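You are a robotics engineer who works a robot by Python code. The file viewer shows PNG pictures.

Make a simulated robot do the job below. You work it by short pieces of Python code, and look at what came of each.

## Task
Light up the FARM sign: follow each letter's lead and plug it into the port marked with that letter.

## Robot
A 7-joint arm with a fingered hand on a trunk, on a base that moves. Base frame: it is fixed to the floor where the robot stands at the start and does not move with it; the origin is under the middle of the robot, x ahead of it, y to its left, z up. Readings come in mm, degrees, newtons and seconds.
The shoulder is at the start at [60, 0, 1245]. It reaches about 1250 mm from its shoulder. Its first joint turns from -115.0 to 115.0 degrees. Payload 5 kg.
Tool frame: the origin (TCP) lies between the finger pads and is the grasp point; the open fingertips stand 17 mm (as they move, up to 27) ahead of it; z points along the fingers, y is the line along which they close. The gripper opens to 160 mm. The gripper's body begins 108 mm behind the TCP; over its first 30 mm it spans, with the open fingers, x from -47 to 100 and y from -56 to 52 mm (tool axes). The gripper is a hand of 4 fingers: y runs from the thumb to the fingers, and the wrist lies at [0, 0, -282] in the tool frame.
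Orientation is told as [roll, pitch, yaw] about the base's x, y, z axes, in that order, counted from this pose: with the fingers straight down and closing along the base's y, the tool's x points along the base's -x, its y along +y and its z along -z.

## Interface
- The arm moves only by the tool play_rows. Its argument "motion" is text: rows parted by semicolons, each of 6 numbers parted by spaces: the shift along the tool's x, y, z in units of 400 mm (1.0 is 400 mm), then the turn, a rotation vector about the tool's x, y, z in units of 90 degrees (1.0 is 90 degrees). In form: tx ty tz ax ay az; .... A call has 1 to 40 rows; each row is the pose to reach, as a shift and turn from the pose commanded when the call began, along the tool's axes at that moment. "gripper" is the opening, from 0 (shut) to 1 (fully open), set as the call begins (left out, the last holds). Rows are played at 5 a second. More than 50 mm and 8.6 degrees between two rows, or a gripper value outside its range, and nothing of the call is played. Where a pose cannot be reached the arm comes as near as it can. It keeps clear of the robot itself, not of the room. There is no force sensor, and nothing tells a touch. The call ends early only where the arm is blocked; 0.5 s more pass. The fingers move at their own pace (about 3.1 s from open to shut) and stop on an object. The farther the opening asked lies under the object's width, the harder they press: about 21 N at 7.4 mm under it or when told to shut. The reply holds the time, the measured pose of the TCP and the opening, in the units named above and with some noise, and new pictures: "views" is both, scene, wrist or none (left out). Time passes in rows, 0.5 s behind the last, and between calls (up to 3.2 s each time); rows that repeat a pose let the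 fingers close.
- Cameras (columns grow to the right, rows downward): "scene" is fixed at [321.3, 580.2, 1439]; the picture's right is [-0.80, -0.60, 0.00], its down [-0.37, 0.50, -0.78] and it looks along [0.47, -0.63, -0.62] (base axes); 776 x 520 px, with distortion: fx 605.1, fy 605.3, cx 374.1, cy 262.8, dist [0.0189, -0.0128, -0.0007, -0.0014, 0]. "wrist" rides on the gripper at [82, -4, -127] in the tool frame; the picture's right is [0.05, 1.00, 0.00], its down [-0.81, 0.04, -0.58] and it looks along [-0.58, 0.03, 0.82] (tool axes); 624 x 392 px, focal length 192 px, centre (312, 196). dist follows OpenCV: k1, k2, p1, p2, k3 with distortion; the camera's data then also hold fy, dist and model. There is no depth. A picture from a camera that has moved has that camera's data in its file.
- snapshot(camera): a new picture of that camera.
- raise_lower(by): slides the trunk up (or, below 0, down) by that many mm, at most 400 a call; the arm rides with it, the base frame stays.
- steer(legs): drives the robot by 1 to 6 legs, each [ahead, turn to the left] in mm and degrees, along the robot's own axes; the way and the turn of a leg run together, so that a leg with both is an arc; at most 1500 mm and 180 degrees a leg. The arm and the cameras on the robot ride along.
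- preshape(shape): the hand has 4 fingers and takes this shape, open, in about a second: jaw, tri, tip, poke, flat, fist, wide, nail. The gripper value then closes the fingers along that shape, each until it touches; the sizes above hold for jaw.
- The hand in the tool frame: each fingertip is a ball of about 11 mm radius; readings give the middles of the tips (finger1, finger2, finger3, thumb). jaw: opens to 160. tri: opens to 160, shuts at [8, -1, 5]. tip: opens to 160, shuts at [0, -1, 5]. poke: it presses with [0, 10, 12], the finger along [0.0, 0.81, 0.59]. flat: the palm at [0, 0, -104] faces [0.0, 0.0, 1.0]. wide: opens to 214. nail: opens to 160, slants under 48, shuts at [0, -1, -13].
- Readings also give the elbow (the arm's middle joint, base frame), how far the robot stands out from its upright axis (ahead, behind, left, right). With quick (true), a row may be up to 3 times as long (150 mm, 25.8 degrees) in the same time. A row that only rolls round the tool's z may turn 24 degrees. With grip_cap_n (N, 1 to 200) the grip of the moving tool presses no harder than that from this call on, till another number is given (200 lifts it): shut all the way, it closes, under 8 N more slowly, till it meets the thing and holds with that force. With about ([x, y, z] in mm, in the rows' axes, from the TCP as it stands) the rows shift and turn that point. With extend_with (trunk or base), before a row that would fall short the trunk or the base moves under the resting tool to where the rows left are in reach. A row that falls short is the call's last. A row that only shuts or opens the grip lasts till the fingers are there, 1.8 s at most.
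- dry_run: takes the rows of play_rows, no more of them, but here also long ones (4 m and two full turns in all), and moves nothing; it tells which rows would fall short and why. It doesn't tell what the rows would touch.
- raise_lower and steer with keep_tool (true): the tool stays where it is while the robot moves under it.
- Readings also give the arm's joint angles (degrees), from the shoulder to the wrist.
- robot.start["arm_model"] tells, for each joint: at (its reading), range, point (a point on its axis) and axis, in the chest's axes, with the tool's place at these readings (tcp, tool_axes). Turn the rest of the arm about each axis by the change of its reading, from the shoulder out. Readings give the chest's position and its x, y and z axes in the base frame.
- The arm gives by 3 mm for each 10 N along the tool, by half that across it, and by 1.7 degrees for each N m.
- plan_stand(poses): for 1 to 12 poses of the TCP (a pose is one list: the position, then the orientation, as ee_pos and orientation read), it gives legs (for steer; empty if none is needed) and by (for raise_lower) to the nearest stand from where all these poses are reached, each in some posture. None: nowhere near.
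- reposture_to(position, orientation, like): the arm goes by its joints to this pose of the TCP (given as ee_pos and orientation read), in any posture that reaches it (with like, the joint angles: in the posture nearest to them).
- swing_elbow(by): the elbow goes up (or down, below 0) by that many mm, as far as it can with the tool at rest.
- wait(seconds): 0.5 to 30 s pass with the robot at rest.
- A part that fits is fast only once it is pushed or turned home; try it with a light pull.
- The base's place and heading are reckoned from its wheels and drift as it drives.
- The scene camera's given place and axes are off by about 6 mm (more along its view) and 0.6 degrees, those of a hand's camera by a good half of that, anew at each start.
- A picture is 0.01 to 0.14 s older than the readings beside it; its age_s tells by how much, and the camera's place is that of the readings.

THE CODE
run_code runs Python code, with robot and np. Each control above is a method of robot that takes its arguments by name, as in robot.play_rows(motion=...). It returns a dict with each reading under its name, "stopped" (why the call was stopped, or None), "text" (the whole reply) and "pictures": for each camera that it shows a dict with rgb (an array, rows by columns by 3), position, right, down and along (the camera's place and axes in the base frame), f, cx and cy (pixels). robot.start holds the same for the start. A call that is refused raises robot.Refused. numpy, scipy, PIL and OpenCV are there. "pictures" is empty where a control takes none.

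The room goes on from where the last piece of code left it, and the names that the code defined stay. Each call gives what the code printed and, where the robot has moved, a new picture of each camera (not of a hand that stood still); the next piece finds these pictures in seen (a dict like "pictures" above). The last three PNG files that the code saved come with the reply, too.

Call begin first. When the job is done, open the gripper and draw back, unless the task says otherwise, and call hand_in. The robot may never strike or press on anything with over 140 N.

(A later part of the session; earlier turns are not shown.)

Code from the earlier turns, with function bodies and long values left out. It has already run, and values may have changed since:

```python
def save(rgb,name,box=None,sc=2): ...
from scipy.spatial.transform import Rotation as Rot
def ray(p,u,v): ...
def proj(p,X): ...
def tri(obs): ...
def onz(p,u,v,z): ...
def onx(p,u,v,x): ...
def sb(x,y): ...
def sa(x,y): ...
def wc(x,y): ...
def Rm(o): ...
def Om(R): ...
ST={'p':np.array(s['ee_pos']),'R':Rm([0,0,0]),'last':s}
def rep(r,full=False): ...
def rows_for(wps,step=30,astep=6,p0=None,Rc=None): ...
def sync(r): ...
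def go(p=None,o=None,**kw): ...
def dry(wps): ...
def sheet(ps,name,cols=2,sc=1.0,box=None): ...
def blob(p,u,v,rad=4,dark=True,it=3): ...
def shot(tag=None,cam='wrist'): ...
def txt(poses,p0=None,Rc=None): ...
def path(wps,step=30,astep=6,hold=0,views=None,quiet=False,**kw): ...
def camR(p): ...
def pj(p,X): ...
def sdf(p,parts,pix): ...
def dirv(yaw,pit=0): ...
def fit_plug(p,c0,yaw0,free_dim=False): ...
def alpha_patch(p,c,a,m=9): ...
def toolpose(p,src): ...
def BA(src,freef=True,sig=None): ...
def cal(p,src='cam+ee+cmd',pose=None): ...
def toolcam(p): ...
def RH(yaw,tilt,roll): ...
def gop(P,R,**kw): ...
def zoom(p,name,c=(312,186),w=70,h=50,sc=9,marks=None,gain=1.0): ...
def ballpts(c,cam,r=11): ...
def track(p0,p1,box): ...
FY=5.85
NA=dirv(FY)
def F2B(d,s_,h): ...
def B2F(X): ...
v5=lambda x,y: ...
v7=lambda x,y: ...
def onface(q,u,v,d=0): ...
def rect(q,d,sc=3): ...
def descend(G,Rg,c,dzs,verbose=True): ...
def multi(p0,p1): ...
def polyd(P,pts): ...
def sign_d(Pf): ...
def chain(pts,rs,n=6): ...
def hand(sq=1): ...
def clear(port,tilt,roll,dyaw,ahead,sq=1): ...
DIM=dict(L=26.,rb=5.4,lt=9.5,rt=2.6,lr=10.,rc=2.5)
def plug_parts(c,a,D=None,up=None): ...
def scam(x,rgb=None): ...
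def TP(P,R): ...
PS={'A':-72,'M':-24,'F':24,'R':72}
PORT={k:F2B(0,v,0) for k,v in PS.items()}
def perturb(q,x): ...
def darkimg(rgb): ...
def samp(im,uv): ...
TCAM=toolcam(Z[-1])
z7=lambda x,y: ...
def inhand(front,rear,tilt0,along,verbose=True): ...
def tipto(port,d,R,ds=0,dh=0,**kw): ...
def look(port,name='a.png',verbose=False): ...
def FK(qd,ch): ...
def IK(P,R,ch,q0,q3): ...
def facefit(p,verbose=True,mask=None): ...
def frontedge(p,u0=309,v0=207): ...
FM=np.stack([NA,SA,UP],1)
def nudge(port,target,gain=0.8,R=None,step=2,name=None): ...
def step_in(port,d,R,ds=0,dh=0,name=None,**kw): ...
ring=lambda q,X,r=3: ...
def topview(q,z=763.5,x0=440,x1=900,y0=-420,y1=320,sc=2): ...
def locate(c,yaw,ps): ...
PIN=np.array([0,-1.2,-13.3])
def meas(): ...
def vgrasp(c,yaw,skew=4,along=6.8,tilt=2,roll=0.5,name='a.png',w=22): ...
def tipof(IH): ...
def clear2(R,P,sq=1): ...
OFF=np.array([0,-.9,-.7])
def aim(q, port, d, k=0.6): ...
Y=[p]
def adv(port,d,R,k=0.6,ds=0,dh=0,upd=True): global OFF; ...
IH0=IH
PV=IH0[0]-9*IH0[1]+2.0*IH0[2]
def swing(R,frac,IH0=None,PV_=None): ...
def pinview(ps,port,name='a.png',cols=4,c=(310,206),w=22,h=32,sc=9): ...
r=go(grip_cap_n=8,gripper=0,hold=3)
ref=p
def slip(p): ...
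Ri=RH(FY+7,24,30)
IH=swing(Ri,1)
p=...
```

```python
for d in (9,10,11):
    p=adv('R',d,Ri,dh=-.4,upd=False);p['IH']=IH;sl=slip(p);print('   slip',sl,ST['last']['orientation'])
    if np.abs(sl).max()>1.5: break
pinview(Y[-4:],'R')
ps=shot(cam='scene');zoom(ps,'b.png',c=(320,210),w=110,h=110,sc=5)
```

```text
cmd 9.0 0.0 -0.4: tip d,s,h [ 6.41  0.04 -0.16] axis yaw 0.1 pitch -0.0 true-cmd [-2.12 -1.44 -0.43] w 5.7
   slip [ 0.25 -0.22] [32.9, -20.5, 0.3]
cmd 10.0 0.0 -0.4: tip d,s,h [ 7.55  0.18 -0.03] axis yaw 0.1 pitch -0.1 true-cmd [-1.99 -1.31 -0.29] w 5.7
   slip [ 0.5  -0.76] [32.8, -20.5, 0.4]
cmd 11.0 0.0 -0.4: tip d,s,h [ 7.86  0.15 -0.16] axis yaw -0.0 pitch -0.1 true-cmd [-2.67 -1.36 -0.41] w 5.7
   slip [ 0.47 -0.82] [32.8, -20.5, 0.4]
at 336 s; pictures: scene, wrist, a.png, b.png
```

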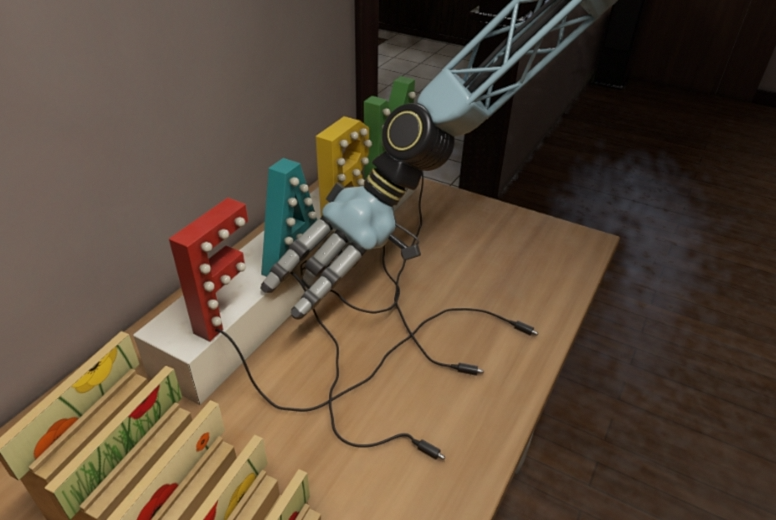

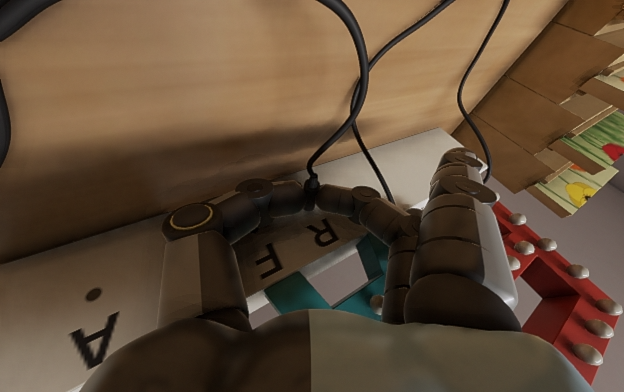

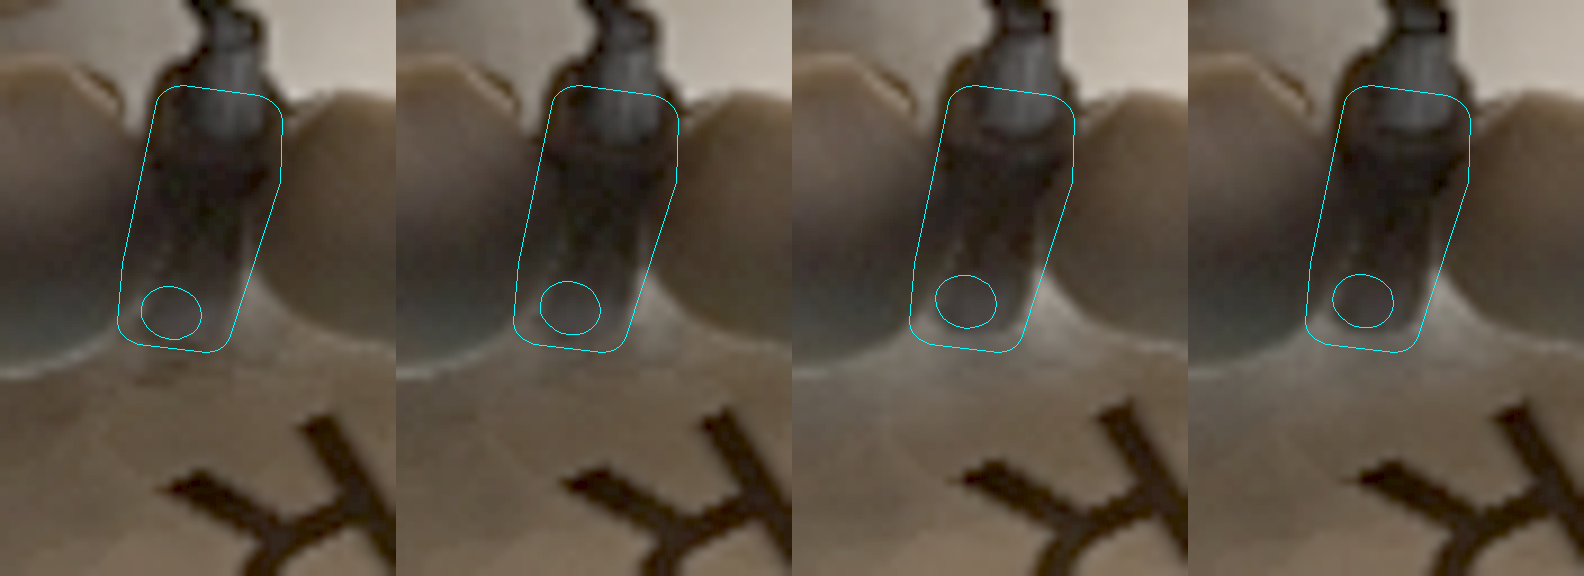

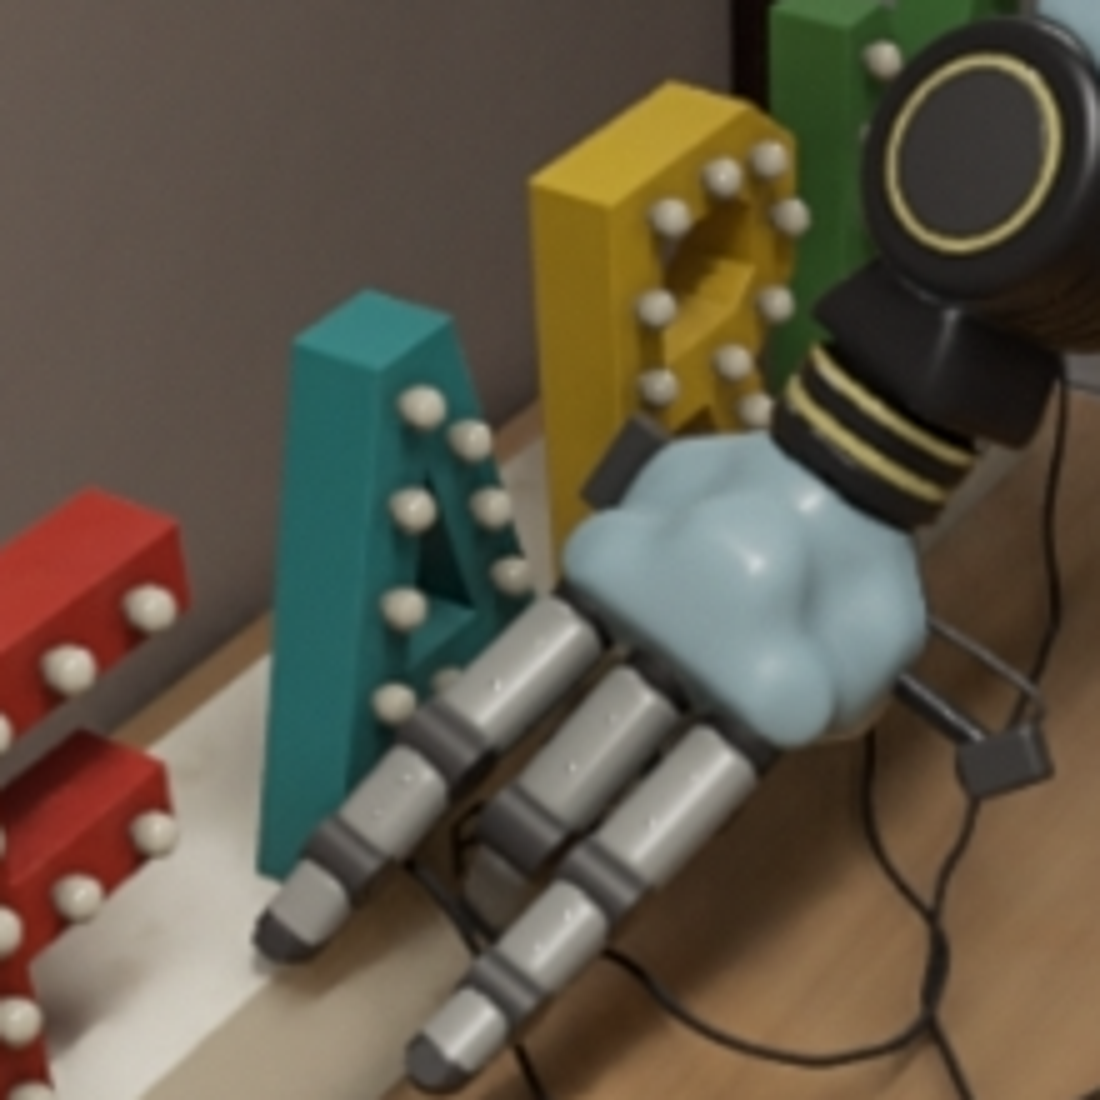

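```python
def lit():
    ps=shot(cam='scene');g=ps['rgb'].astype(int)
    return {k:[int(g[v-1:v+2,u-1:u+2].mean()) for u,v in L] for k,L in {'F':[(206,246),(223,233),(240,222)],'A':[(294,181),(304,188)],'R':[(344,143),(354,135),(363,132)],'M':[(386,112),(412,95)]}.items()}
print(lit())
for d in (12,13,14):
    p=adv('R',d,Ri,dh=-.4,upd=False);p['IH']=IH;sl=slip(p);print('   slip',sl,ST['last']['orientation'],lit()['R'])
    if np.abs(sl).max()>2.5: break
pinview(Y[-4:],'R')
```

```text
{'F': [184, 179, 171], 'A': [168, 153], 'R': [158, 156, 137], 'M': [132, 125]}
cmd 12.0 0.0 -0.4: tip d,s,h [ 9.95 -0.52 -0.02] axis yaw 0.1 pitch 0.1 true-cmd [-1.5  -1.96 -0.35] w 5.6
   slip [ 0.01 -3.2 ] [32.8, -20.8, 0.4] [159, 157, 137]
at 337 s; pictures: scene, wrist, a.png
```

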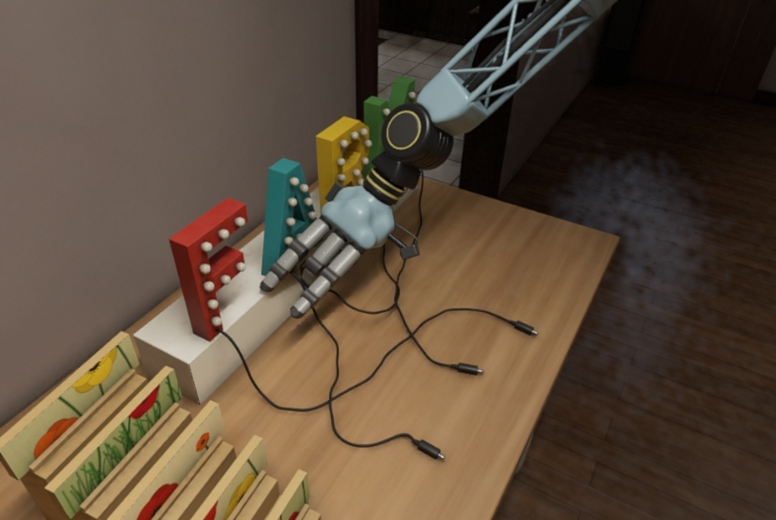

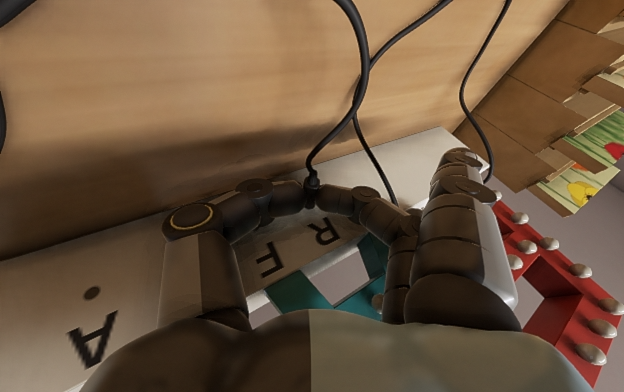

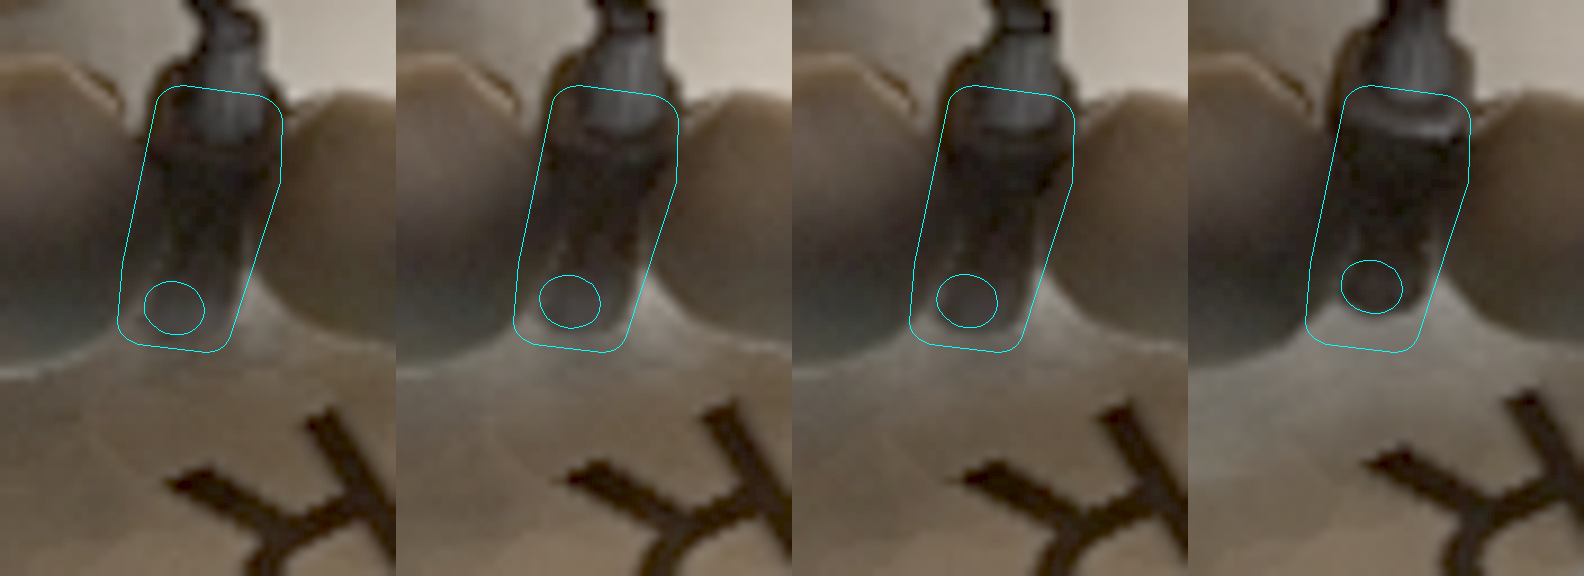

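```python
import inspect
p=shot();zoom(p,'a.png',c=(312,200),w=75,h=52,sc=9,gain=1.6)
ps=shot(cam='scene');save(ps['rgb'],'b.png',sc=1.6)
save(p['rgb'],'c.png',sc=2)
print(lit())
r=robot.wait(seconds=0.5)
```

```text
{'F': [183, 180, 171], 'A': [168, 153], 'R': [158, 157, 137], 'M': [133, 125]}
at 337 s; pictures: scene, wrist, a.png, b.png, c.png
```

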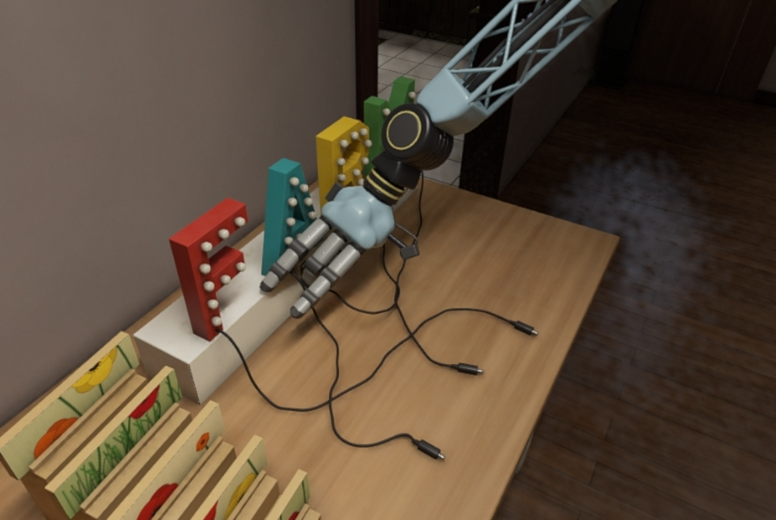

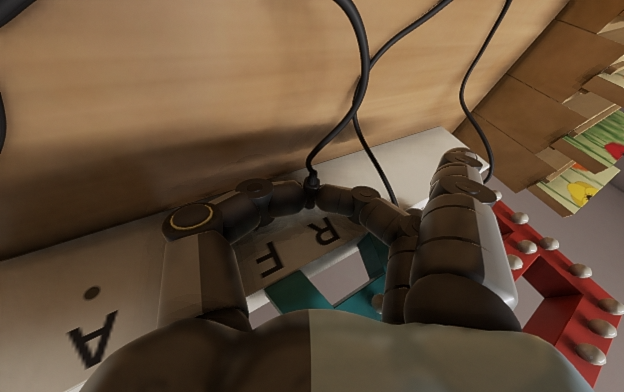

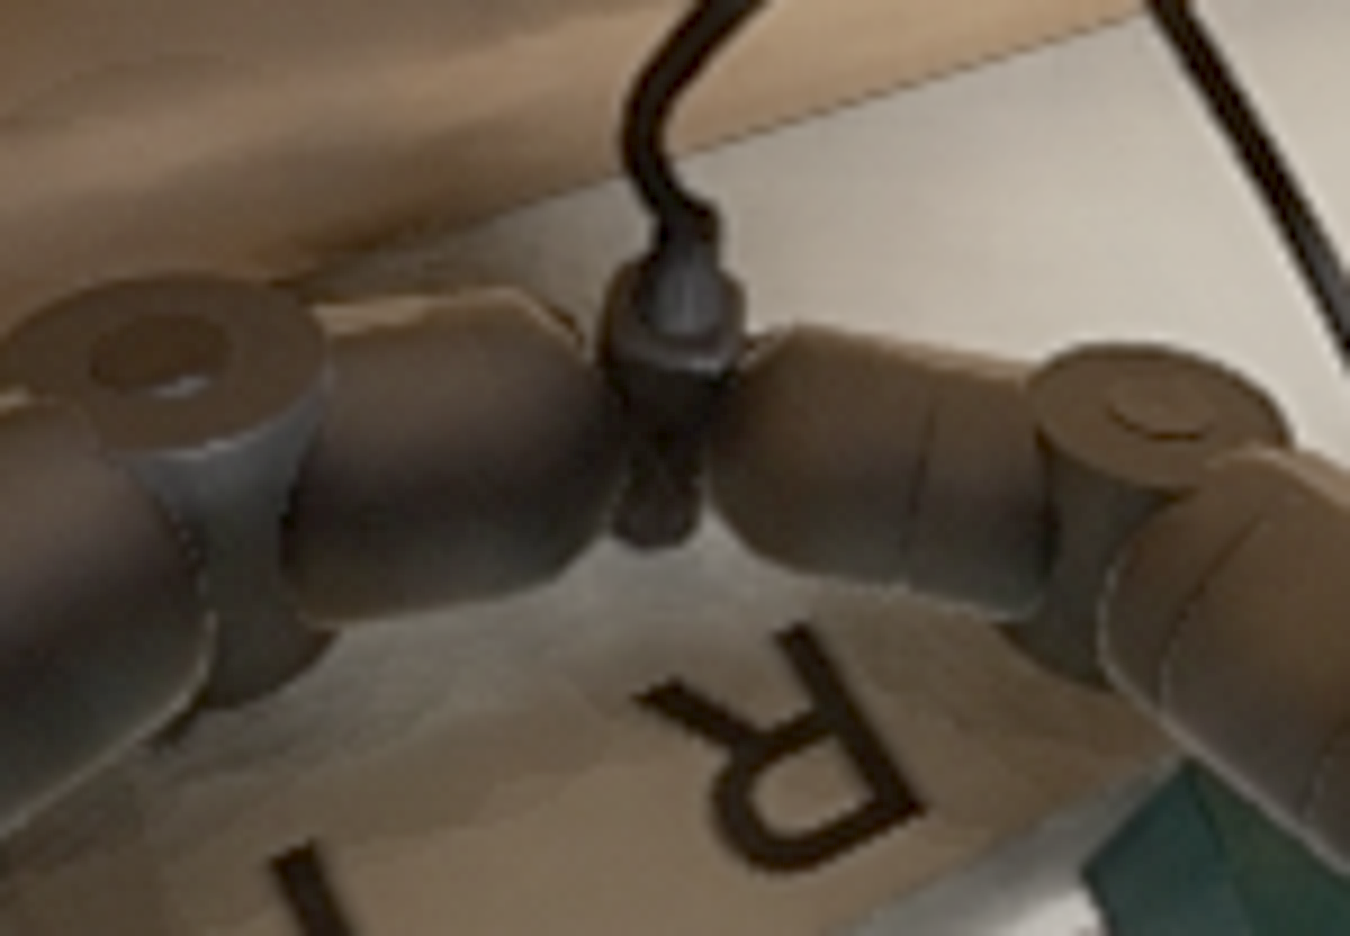

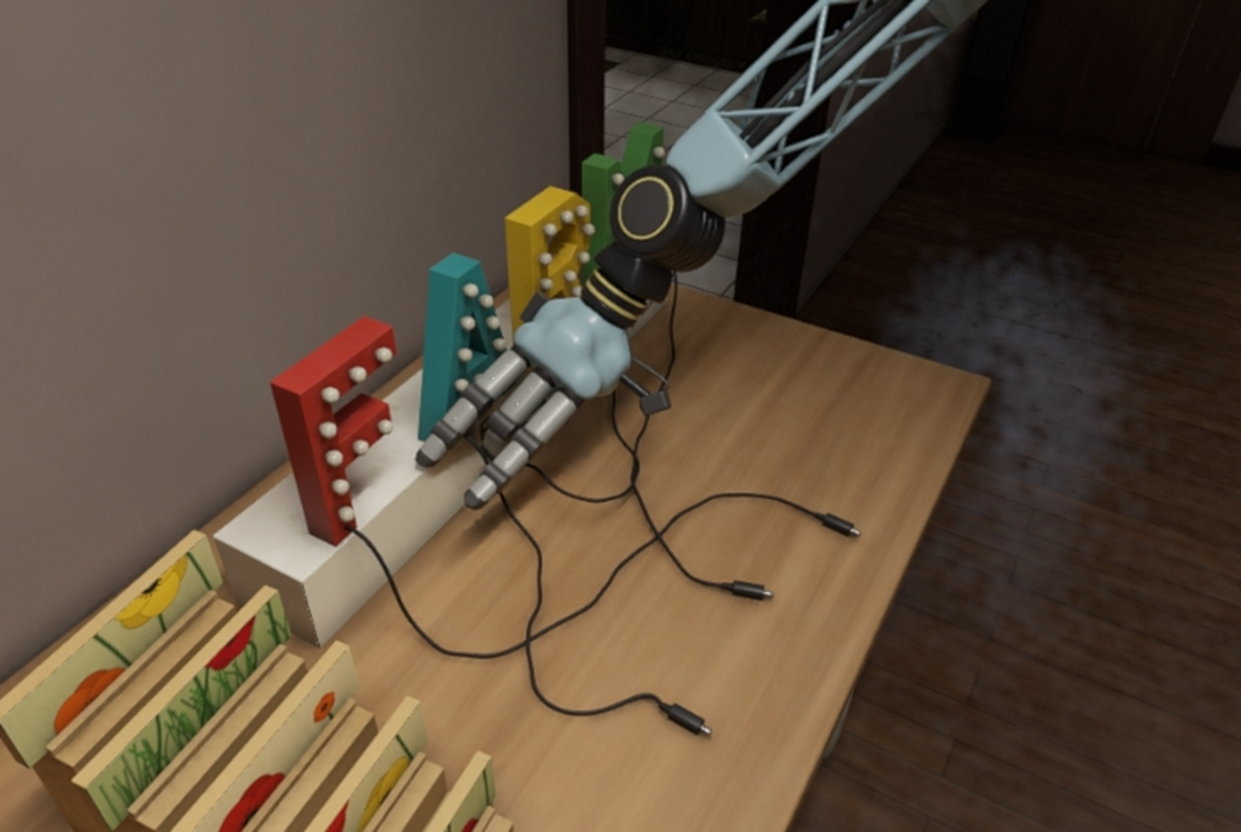

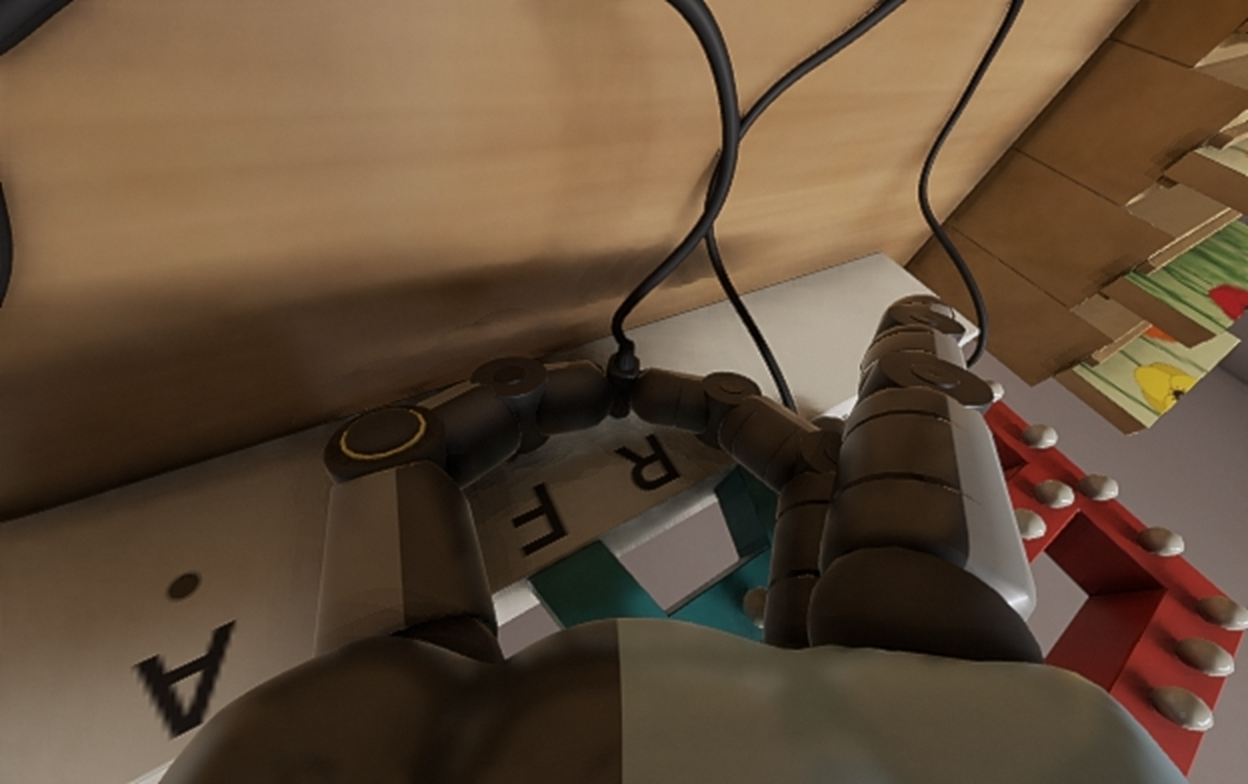

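```python
print(B2F(ST['p']), B2F(ST['last']['ee_pos']))
for sq in (0,1,2): print(sq,clear2(Ri,np.array(ST['last']['ee_pos']),sq))
r=go(ST['p']-2.5*NA,Ri,step=2,hold=1)
r=go(gripper=22/160,hold=5);print(r['fingertips'])
p1=shot()
r=go(ST['p']-8*NA,Ri,step=4,hold=1);p2=shot()
r=go(ST['p']-14*NA-10*Ri[:,2],Ri,step=6,hold=1);p3=shot()
sheet([zoom(x,None,c=(312,200),w=50,h=35,sc=7,gain=1.8) for x in (p,p1,p2,p3)],'a.png')
print(lit())
```

```text
[-15.2   77.71  -4.72] [-17.3   77.33  -5.8 ]
0 [27.92 14.56  5.1  88.  ]
1 [ 9.73  9.11  2.74 70.51]
2 [-1.61  4.42 -1.96 59.26]
t 338.0 pos [825.6, 57.2, 796.9] ori [32.8, -20.6, 0.3] w 5.5 stopped None
t 340.8 pos [825.7, 59.2, 797.3] ori [32.6, -20.5, 0.4] w 22.2 stopped None
[[29.9, 123.0, -12.9], [-0.1, 20.9, -11.4], [-30.0, 117.4, -7.7], [0.1, -23.4, -14.4]]
t 341.9 pos [817.2, 57.2, 796.7] ori [32.6, -20.5, 0.4] w 22.2 stopped None
t 343.2 pos [799.8, 51.2, 806.1] ori [32.6, -20.5, 0.3] w 22.2 stopped None
{'F': [183, 179, 171], 'A': [168, 152], 'R': [158, 156, 137], 'M': [133, 123]}
at 343 s; pictures: scene, wrist, a.png
```

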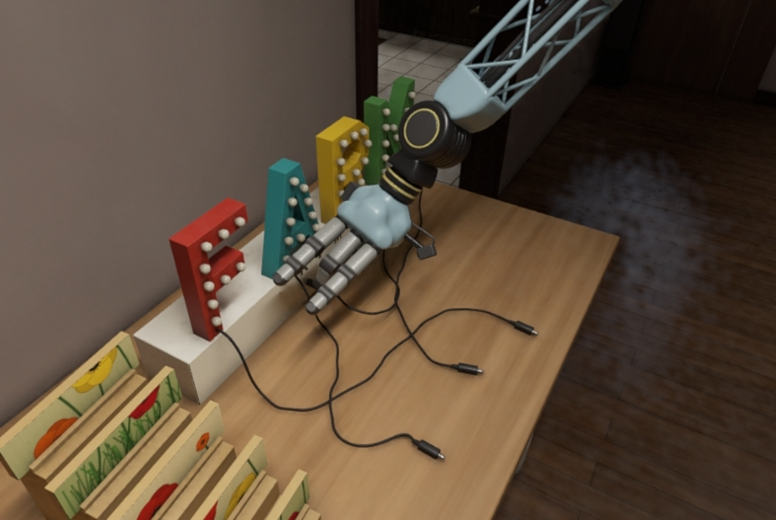

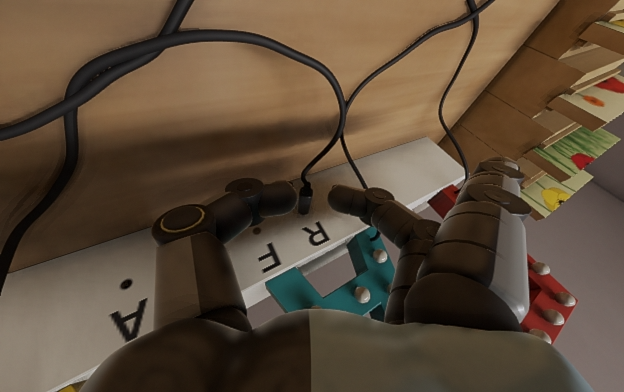

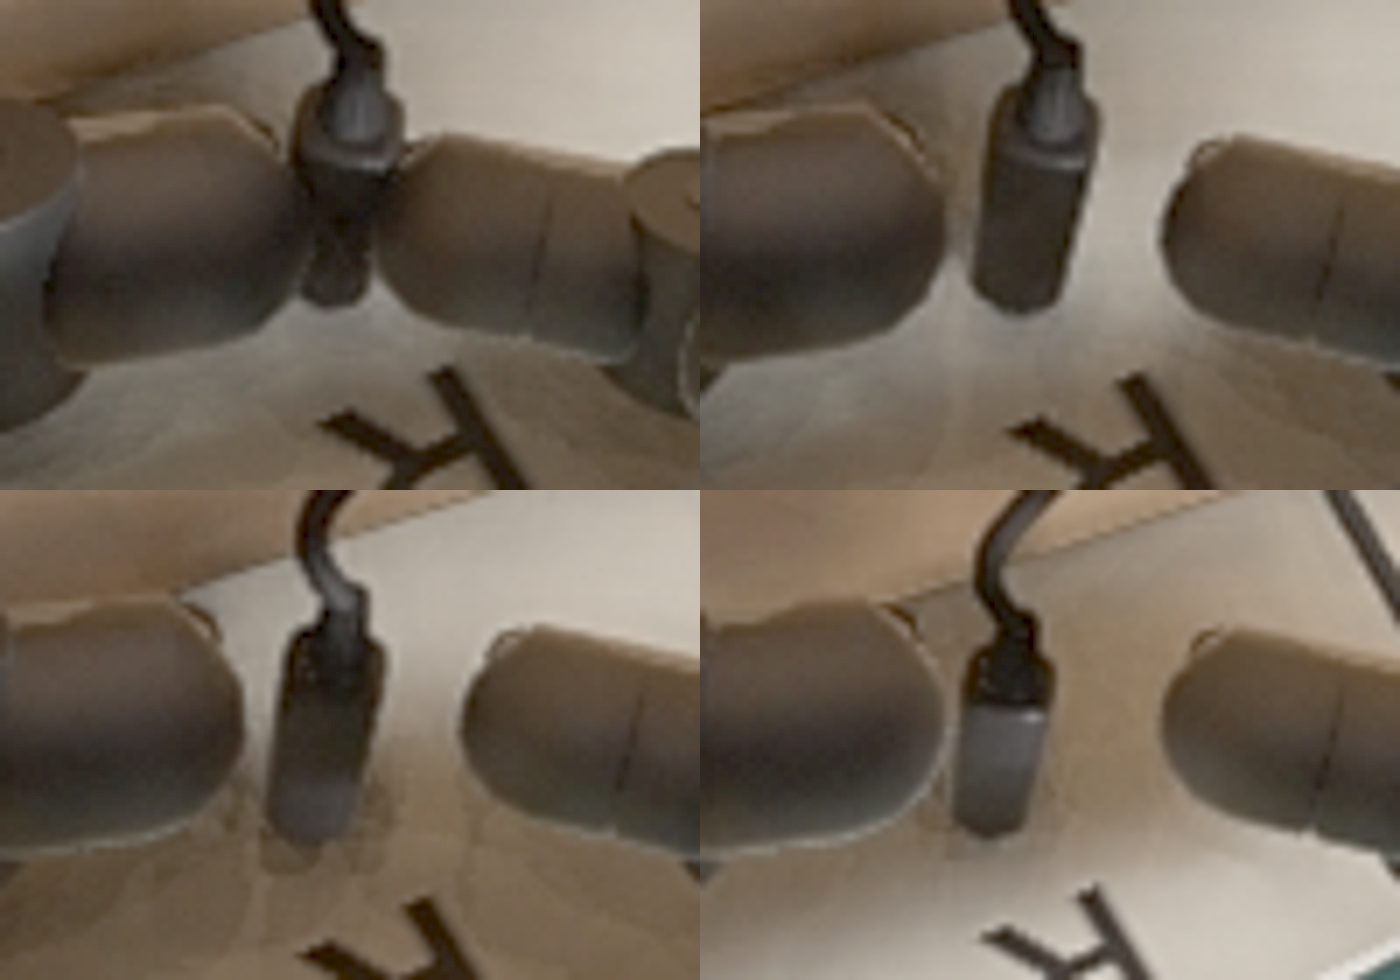

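```python
r=go(ST['p']-25*NA-25*Ri[:,2],Ri,step=10,gripper=0.4,hold=1)
Rv=RH(FY,8,0)
Pv=F2B(-62,72,55)
print(clear2(Rv,Pv,0))
r=go(Pv,Rv,step=15,hold=2,gripper=0.6);pv=shot()
q=cal(pv)
def plugat(port,gap): 
    return plug_parts(PORT[port]-NA*(gap+DIM['L']/2),NA)
c=pj(q,PORT['R'])[0];print(c,B2F(q['position']))
zoom(pv,'a.png',c=c,w=70,h=50,sc=9,gain=1.4,marks=[ring(q,X) for X in PORT.values()])
ps=shot(cam='scene');zoom(ps,'b.png',c=(320,260),w=70,h=50,sc=9)
```

```text
t 344.8 pos [767.6, 35.5, 824.8] ori [32.6, -20.5, 0.3] w 63.7 stopped None
[36.67 35.41 24.79 95.68]
t 347.3 pos [781.4, 46.0, 858.5] ori [0.3, -7.9, 5.9] w 95.1 stopped None
[310.06 196.41] [-165.73   66.13  173.66]
at 347 s; pictures: scene, wrist, a.png, b.png
```

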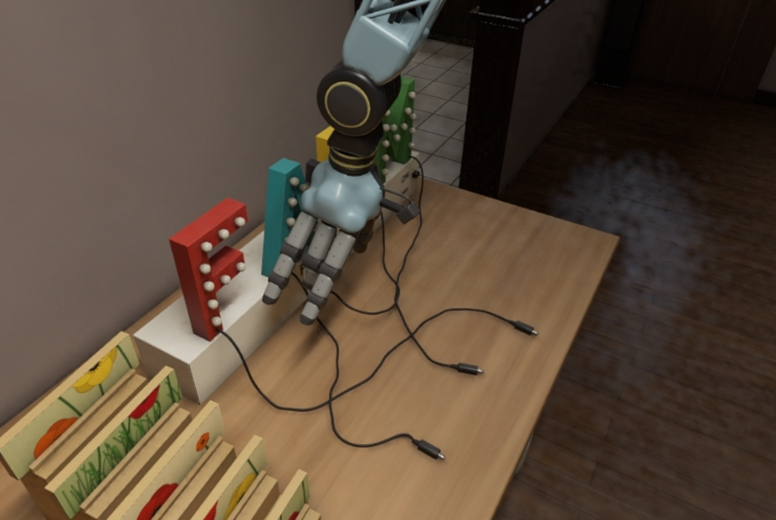

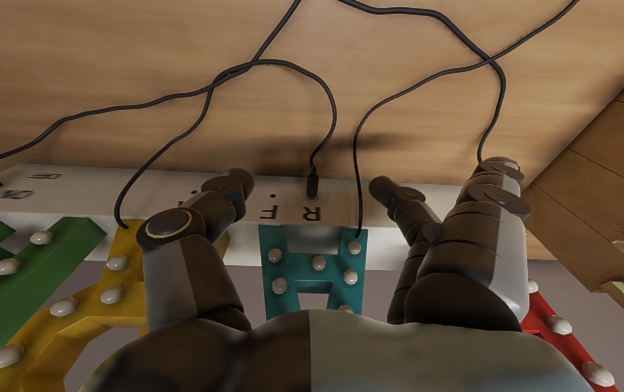

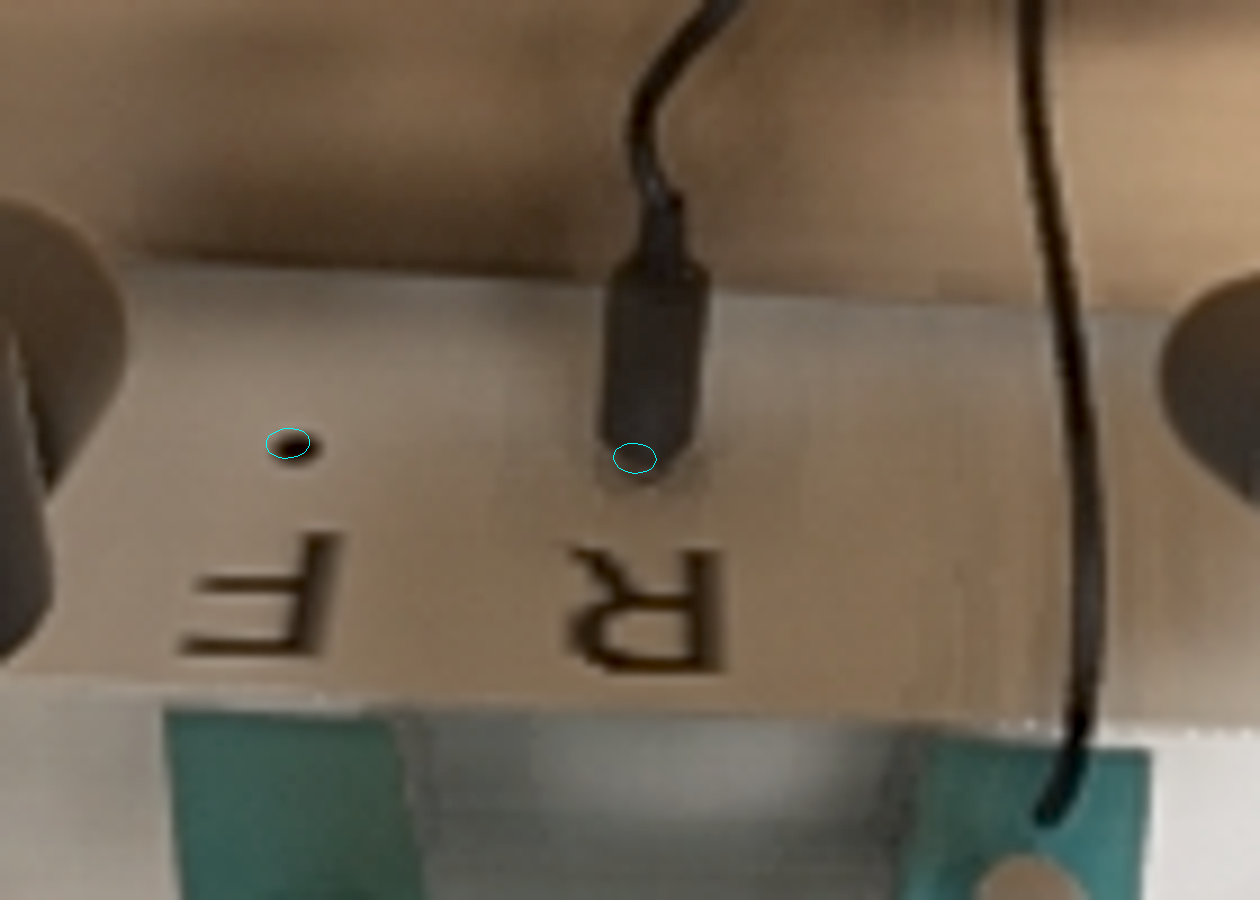

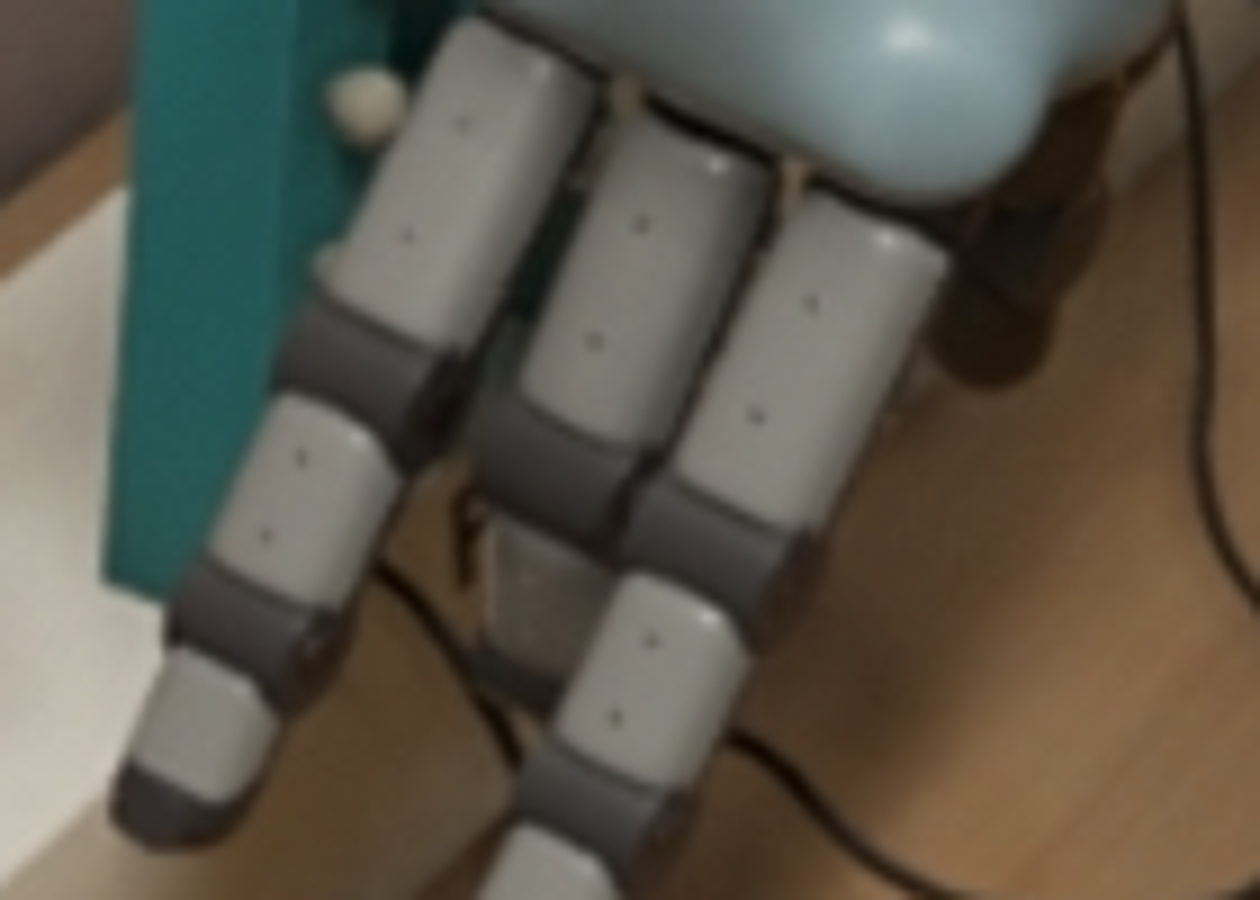

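```python
print(OFF)
Ri=RH(FY+6,24,30)
def pinto(port,d,R,ds=0,dh=0,back=0,**kw):
    return gop(F2B(d,PS[port]+ds,dh)-OFF-back*R[:,2],R,**kw)
for d in (-34,-28):
  for sq in (0,1,2): print(d,sq,clear2(Ri,F2B(d,72,0)-Ri@PIN,sq))
r=pinto('R',-34,Ri,back=45,step=15,gripper=26/160,hold=1)
r=pinto('R',-34,Ri,back=15,step=10,hold=1);p0=shot()
r=pinto('R',-34,Ri,step=5,hold=1);p1=shot()
sheet([zoom(x,None,c=(312,196),w=50,h=35,sc=7,gain=1.8) for x in (p0,p1)],'a.png')
S1=shot(cam='scene')
```

```text
[ 0.48 -1.22 -0.71]
-34 0 [27.55 25.77 16.75 83.88]
-34 1 [ 9.66 20.19 13.21 66.38]
-34 2 [-0.49 15.26  8.01 55.14]
-28 0 [25.11 19.89 10.85 83.88]
-28 1 [ 6.72 14.36  8.06 66.38]
-28 2 [-4.89  9.58  2.27 55.14]
t 350.0 pos [799.8, 35.4, 827.8] ori [32.4, -20.7, -0.7] w 26.8 stopped None
t 351.2 pos [810.3, 51.9, 805.1] ori [32.4, -20.7, -0.7] w 26.7 stopped None
t 352.1 pos [813.3, 60.5, 793.3] ori [32.4, -20.7, -0.7] w 26.7 stopped None
at 352 s; pictures: scene, wrist, a.png
```

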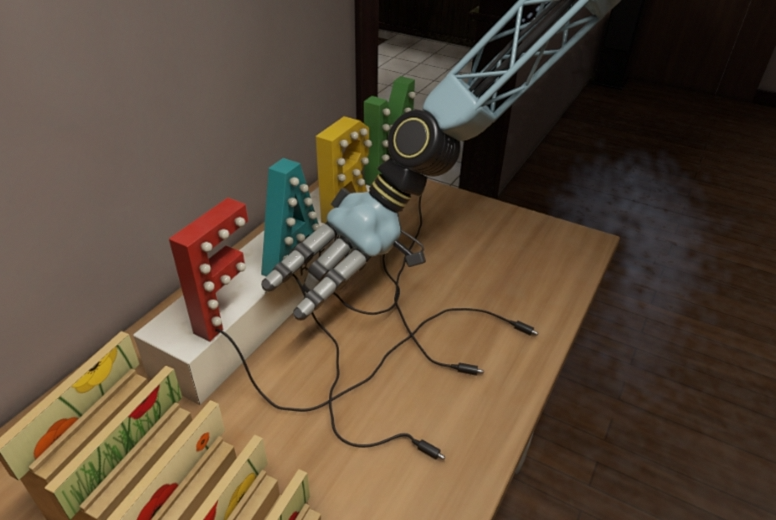

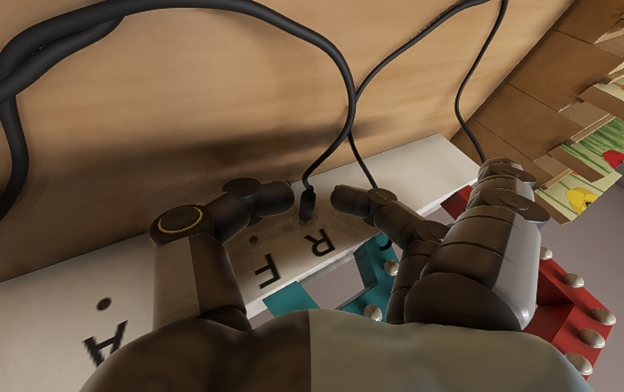

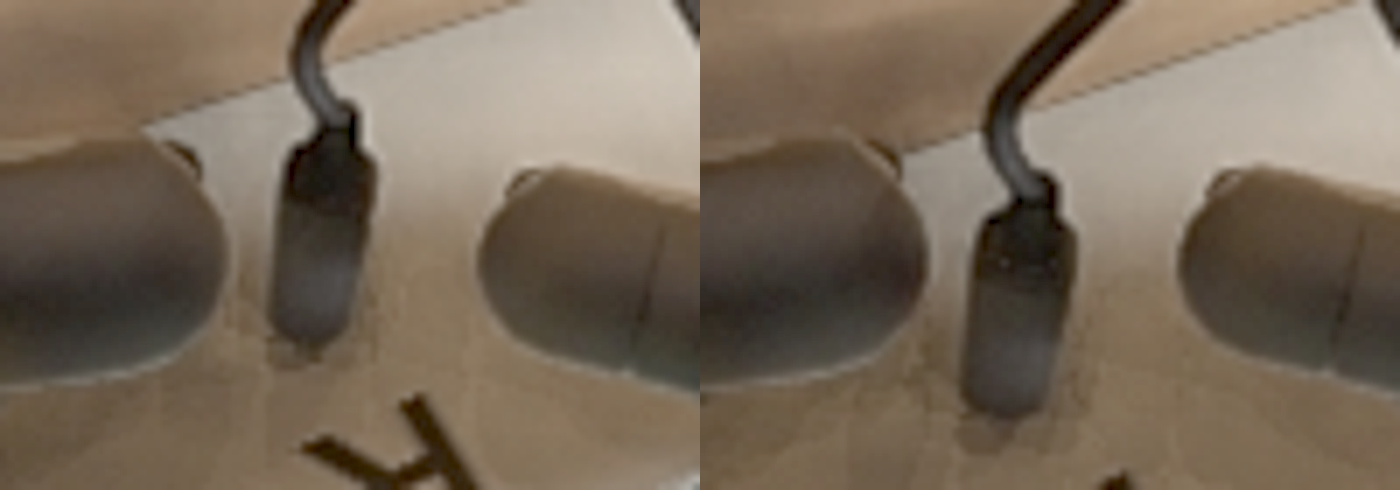

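```python
r=pinto('R',-35,Ri,ds=-1.2,dh=-.7,step=2,hold=1);p1=shot()
r=go(gripper=0,grip_cap_n=5,hold=10);p2=shot();print(r['fingertips'],lit())
for x in (p1,p2):
    q=facefit(x);x['fit']=q;print(B2F(q['t']+q['R']@PIN))
sheet([zoom(x,None,c=(312,200),w=50,h=35,sc=7,gain=1.8,marks=[pj(x['fit'],P) for P in plug_parts(PORT['R']-NA*13.25,NA,up=-Ri[:,2])[:1]]) for x in (p1,p2)],'a.png')
```

```text
t 352.7 pos [813.1, 56.7, 792.7] ori [32.4, -20.7, -0.7] w 26.7 stopped None
t 356.0 pos [813.0, 56.8, 792.7] ori [32.4, -20.7, -0.7] w 6.1 stopped None
[[30.5, 100.2, 1.6], [0.4, 12.2, -12.2], [-30.1, 99.7, 2.1], [-0.1, -17.3, -14.1]] {'F': [183, 179, 171], 'A': [168, 153], 'R': [159, 157, 137], 'M': [134, 124]}
facefit [ 0.66 -1.04  0.51 -0.03  0.02  0.04] n 3894 rms 0.059
[-34.48  70.38   1.04]
facefit [ 0.65 -0.95  0.53 -0.01  0.01  0.03] n 3896 rms 0.061
[-34.54  70.53   1.09]
at 356 s; pictures: scene, wrist, a.png
```

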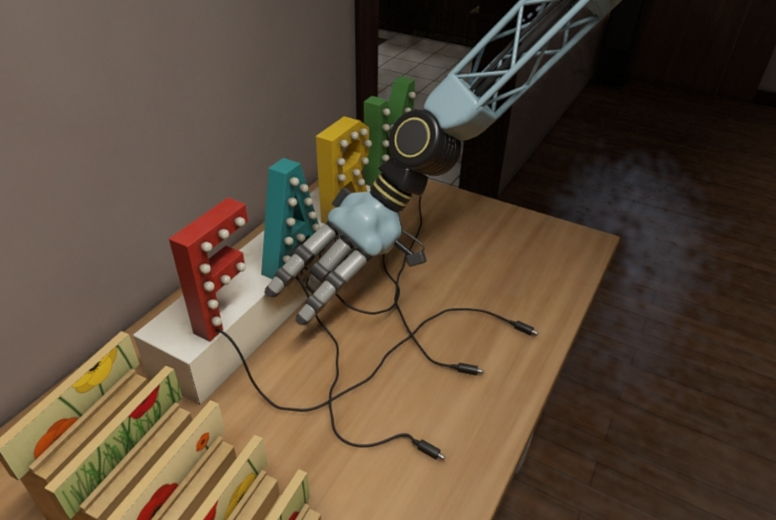

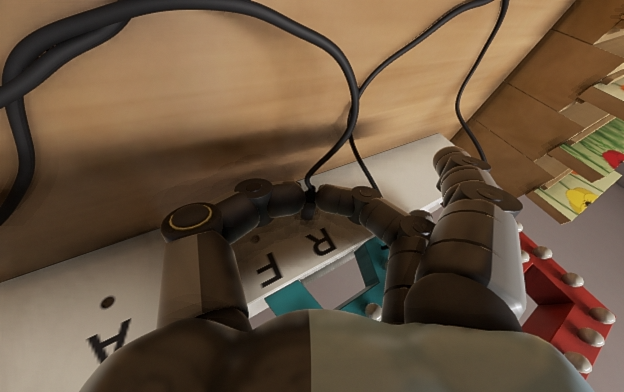

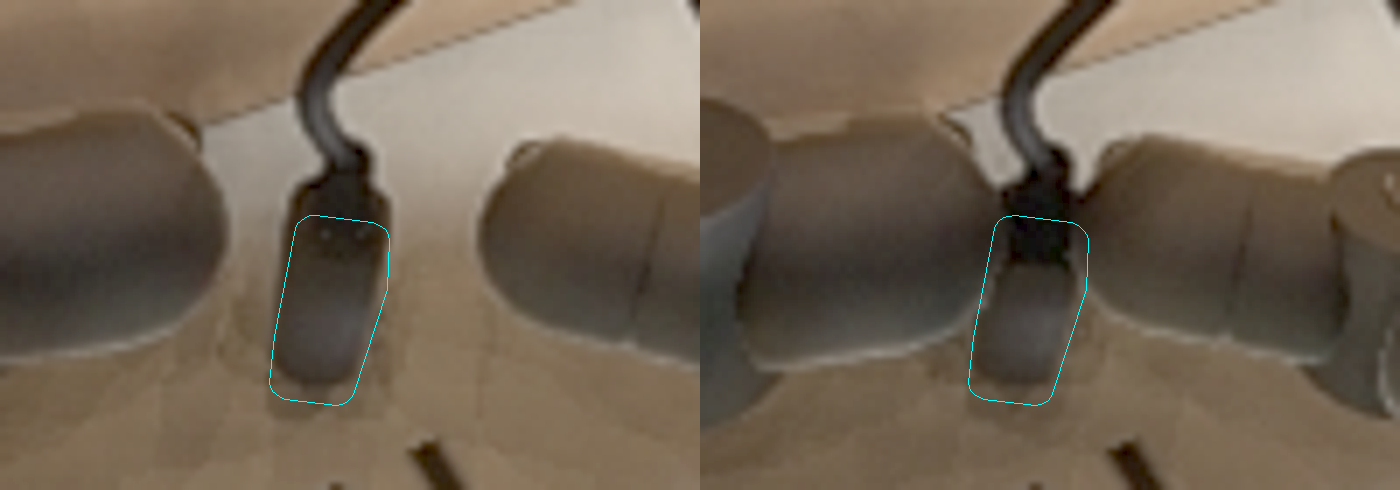

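```python
def pushstep(port,d,R,ds=0,dh=0,**kw):
    r=pinto(port,d,R,ds=ds,dh=dh,step=2,hold=1,quiet=True,**kw);p=shot();q=facefit(p,False);p['fit']=q
    lag=(np.array(r['ee_pos'])-ST['p'])@FM
    print('cmd',d,'pinch',(B2F(q['t']+q['R']@PIN)-[0,PS[port],0]).round(1),'lag',lag.round(1),'fit-ee',((q['t']-p['ee'])@FM).round(1),'w',r['grip_width'],r['fingertips'][1],r['fingertips'][3],r['fingertips'][2],lit()[port])
    return p
def pview(Z,port,name='a.png',cols=4):
    sheet([zoom(x,None,c=(311,202),w=22,h=30,sc=8,gain=1.8,marks=[pj(x['fit'],P) for P in plug_parts(PORT[port]-NA*13.25,NA,up=-x['cR'][:,2])[:1]]) for x in Z],name,cols=cols)
Z=[p2]
for d in (-33,-31,-29):
    Z.append(pushstep('R',d,Ri,ds=-.6,dh=-1,grip_cap_n=8))
pview(Z,'R')
```

```text
cmd -33 pinch [-33.7  -0.5   0.7] lag [-0.   0.2  0.5] fit-ee [-0.3 -1.4  0.5] w 5.6 [0.4, 12.2, -12.2] [-0.1, -17.3, -14.1] [-30.3, 94.8, 4.1] [159, 156, 137]
cmd -31 pinch [-33.2  -0.2  -0.2] lag [-2.7 -0.1 -0.4] fit-ee [ 0.8 -0.7  0.5] w 6.0 [0.4, 12.2, -12.2] [-0.6, -16.9, -13.2] [-30.3, 94.8, 4.1] [158, 156, 137]
cmd -29 pinch [-32.4   0.1  -0.5] lag [-4.2  0.  -0.5] fit-ee [ 1.2 -0.6  0.3] w 6.1 [0.4, 12.2, -12.2] [-0.6, -16.9, -13.2] [-30.3, 94.8, 4.1] [158, 156, 137]
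at 358 s; pictures: scene, wrist, a.png
```

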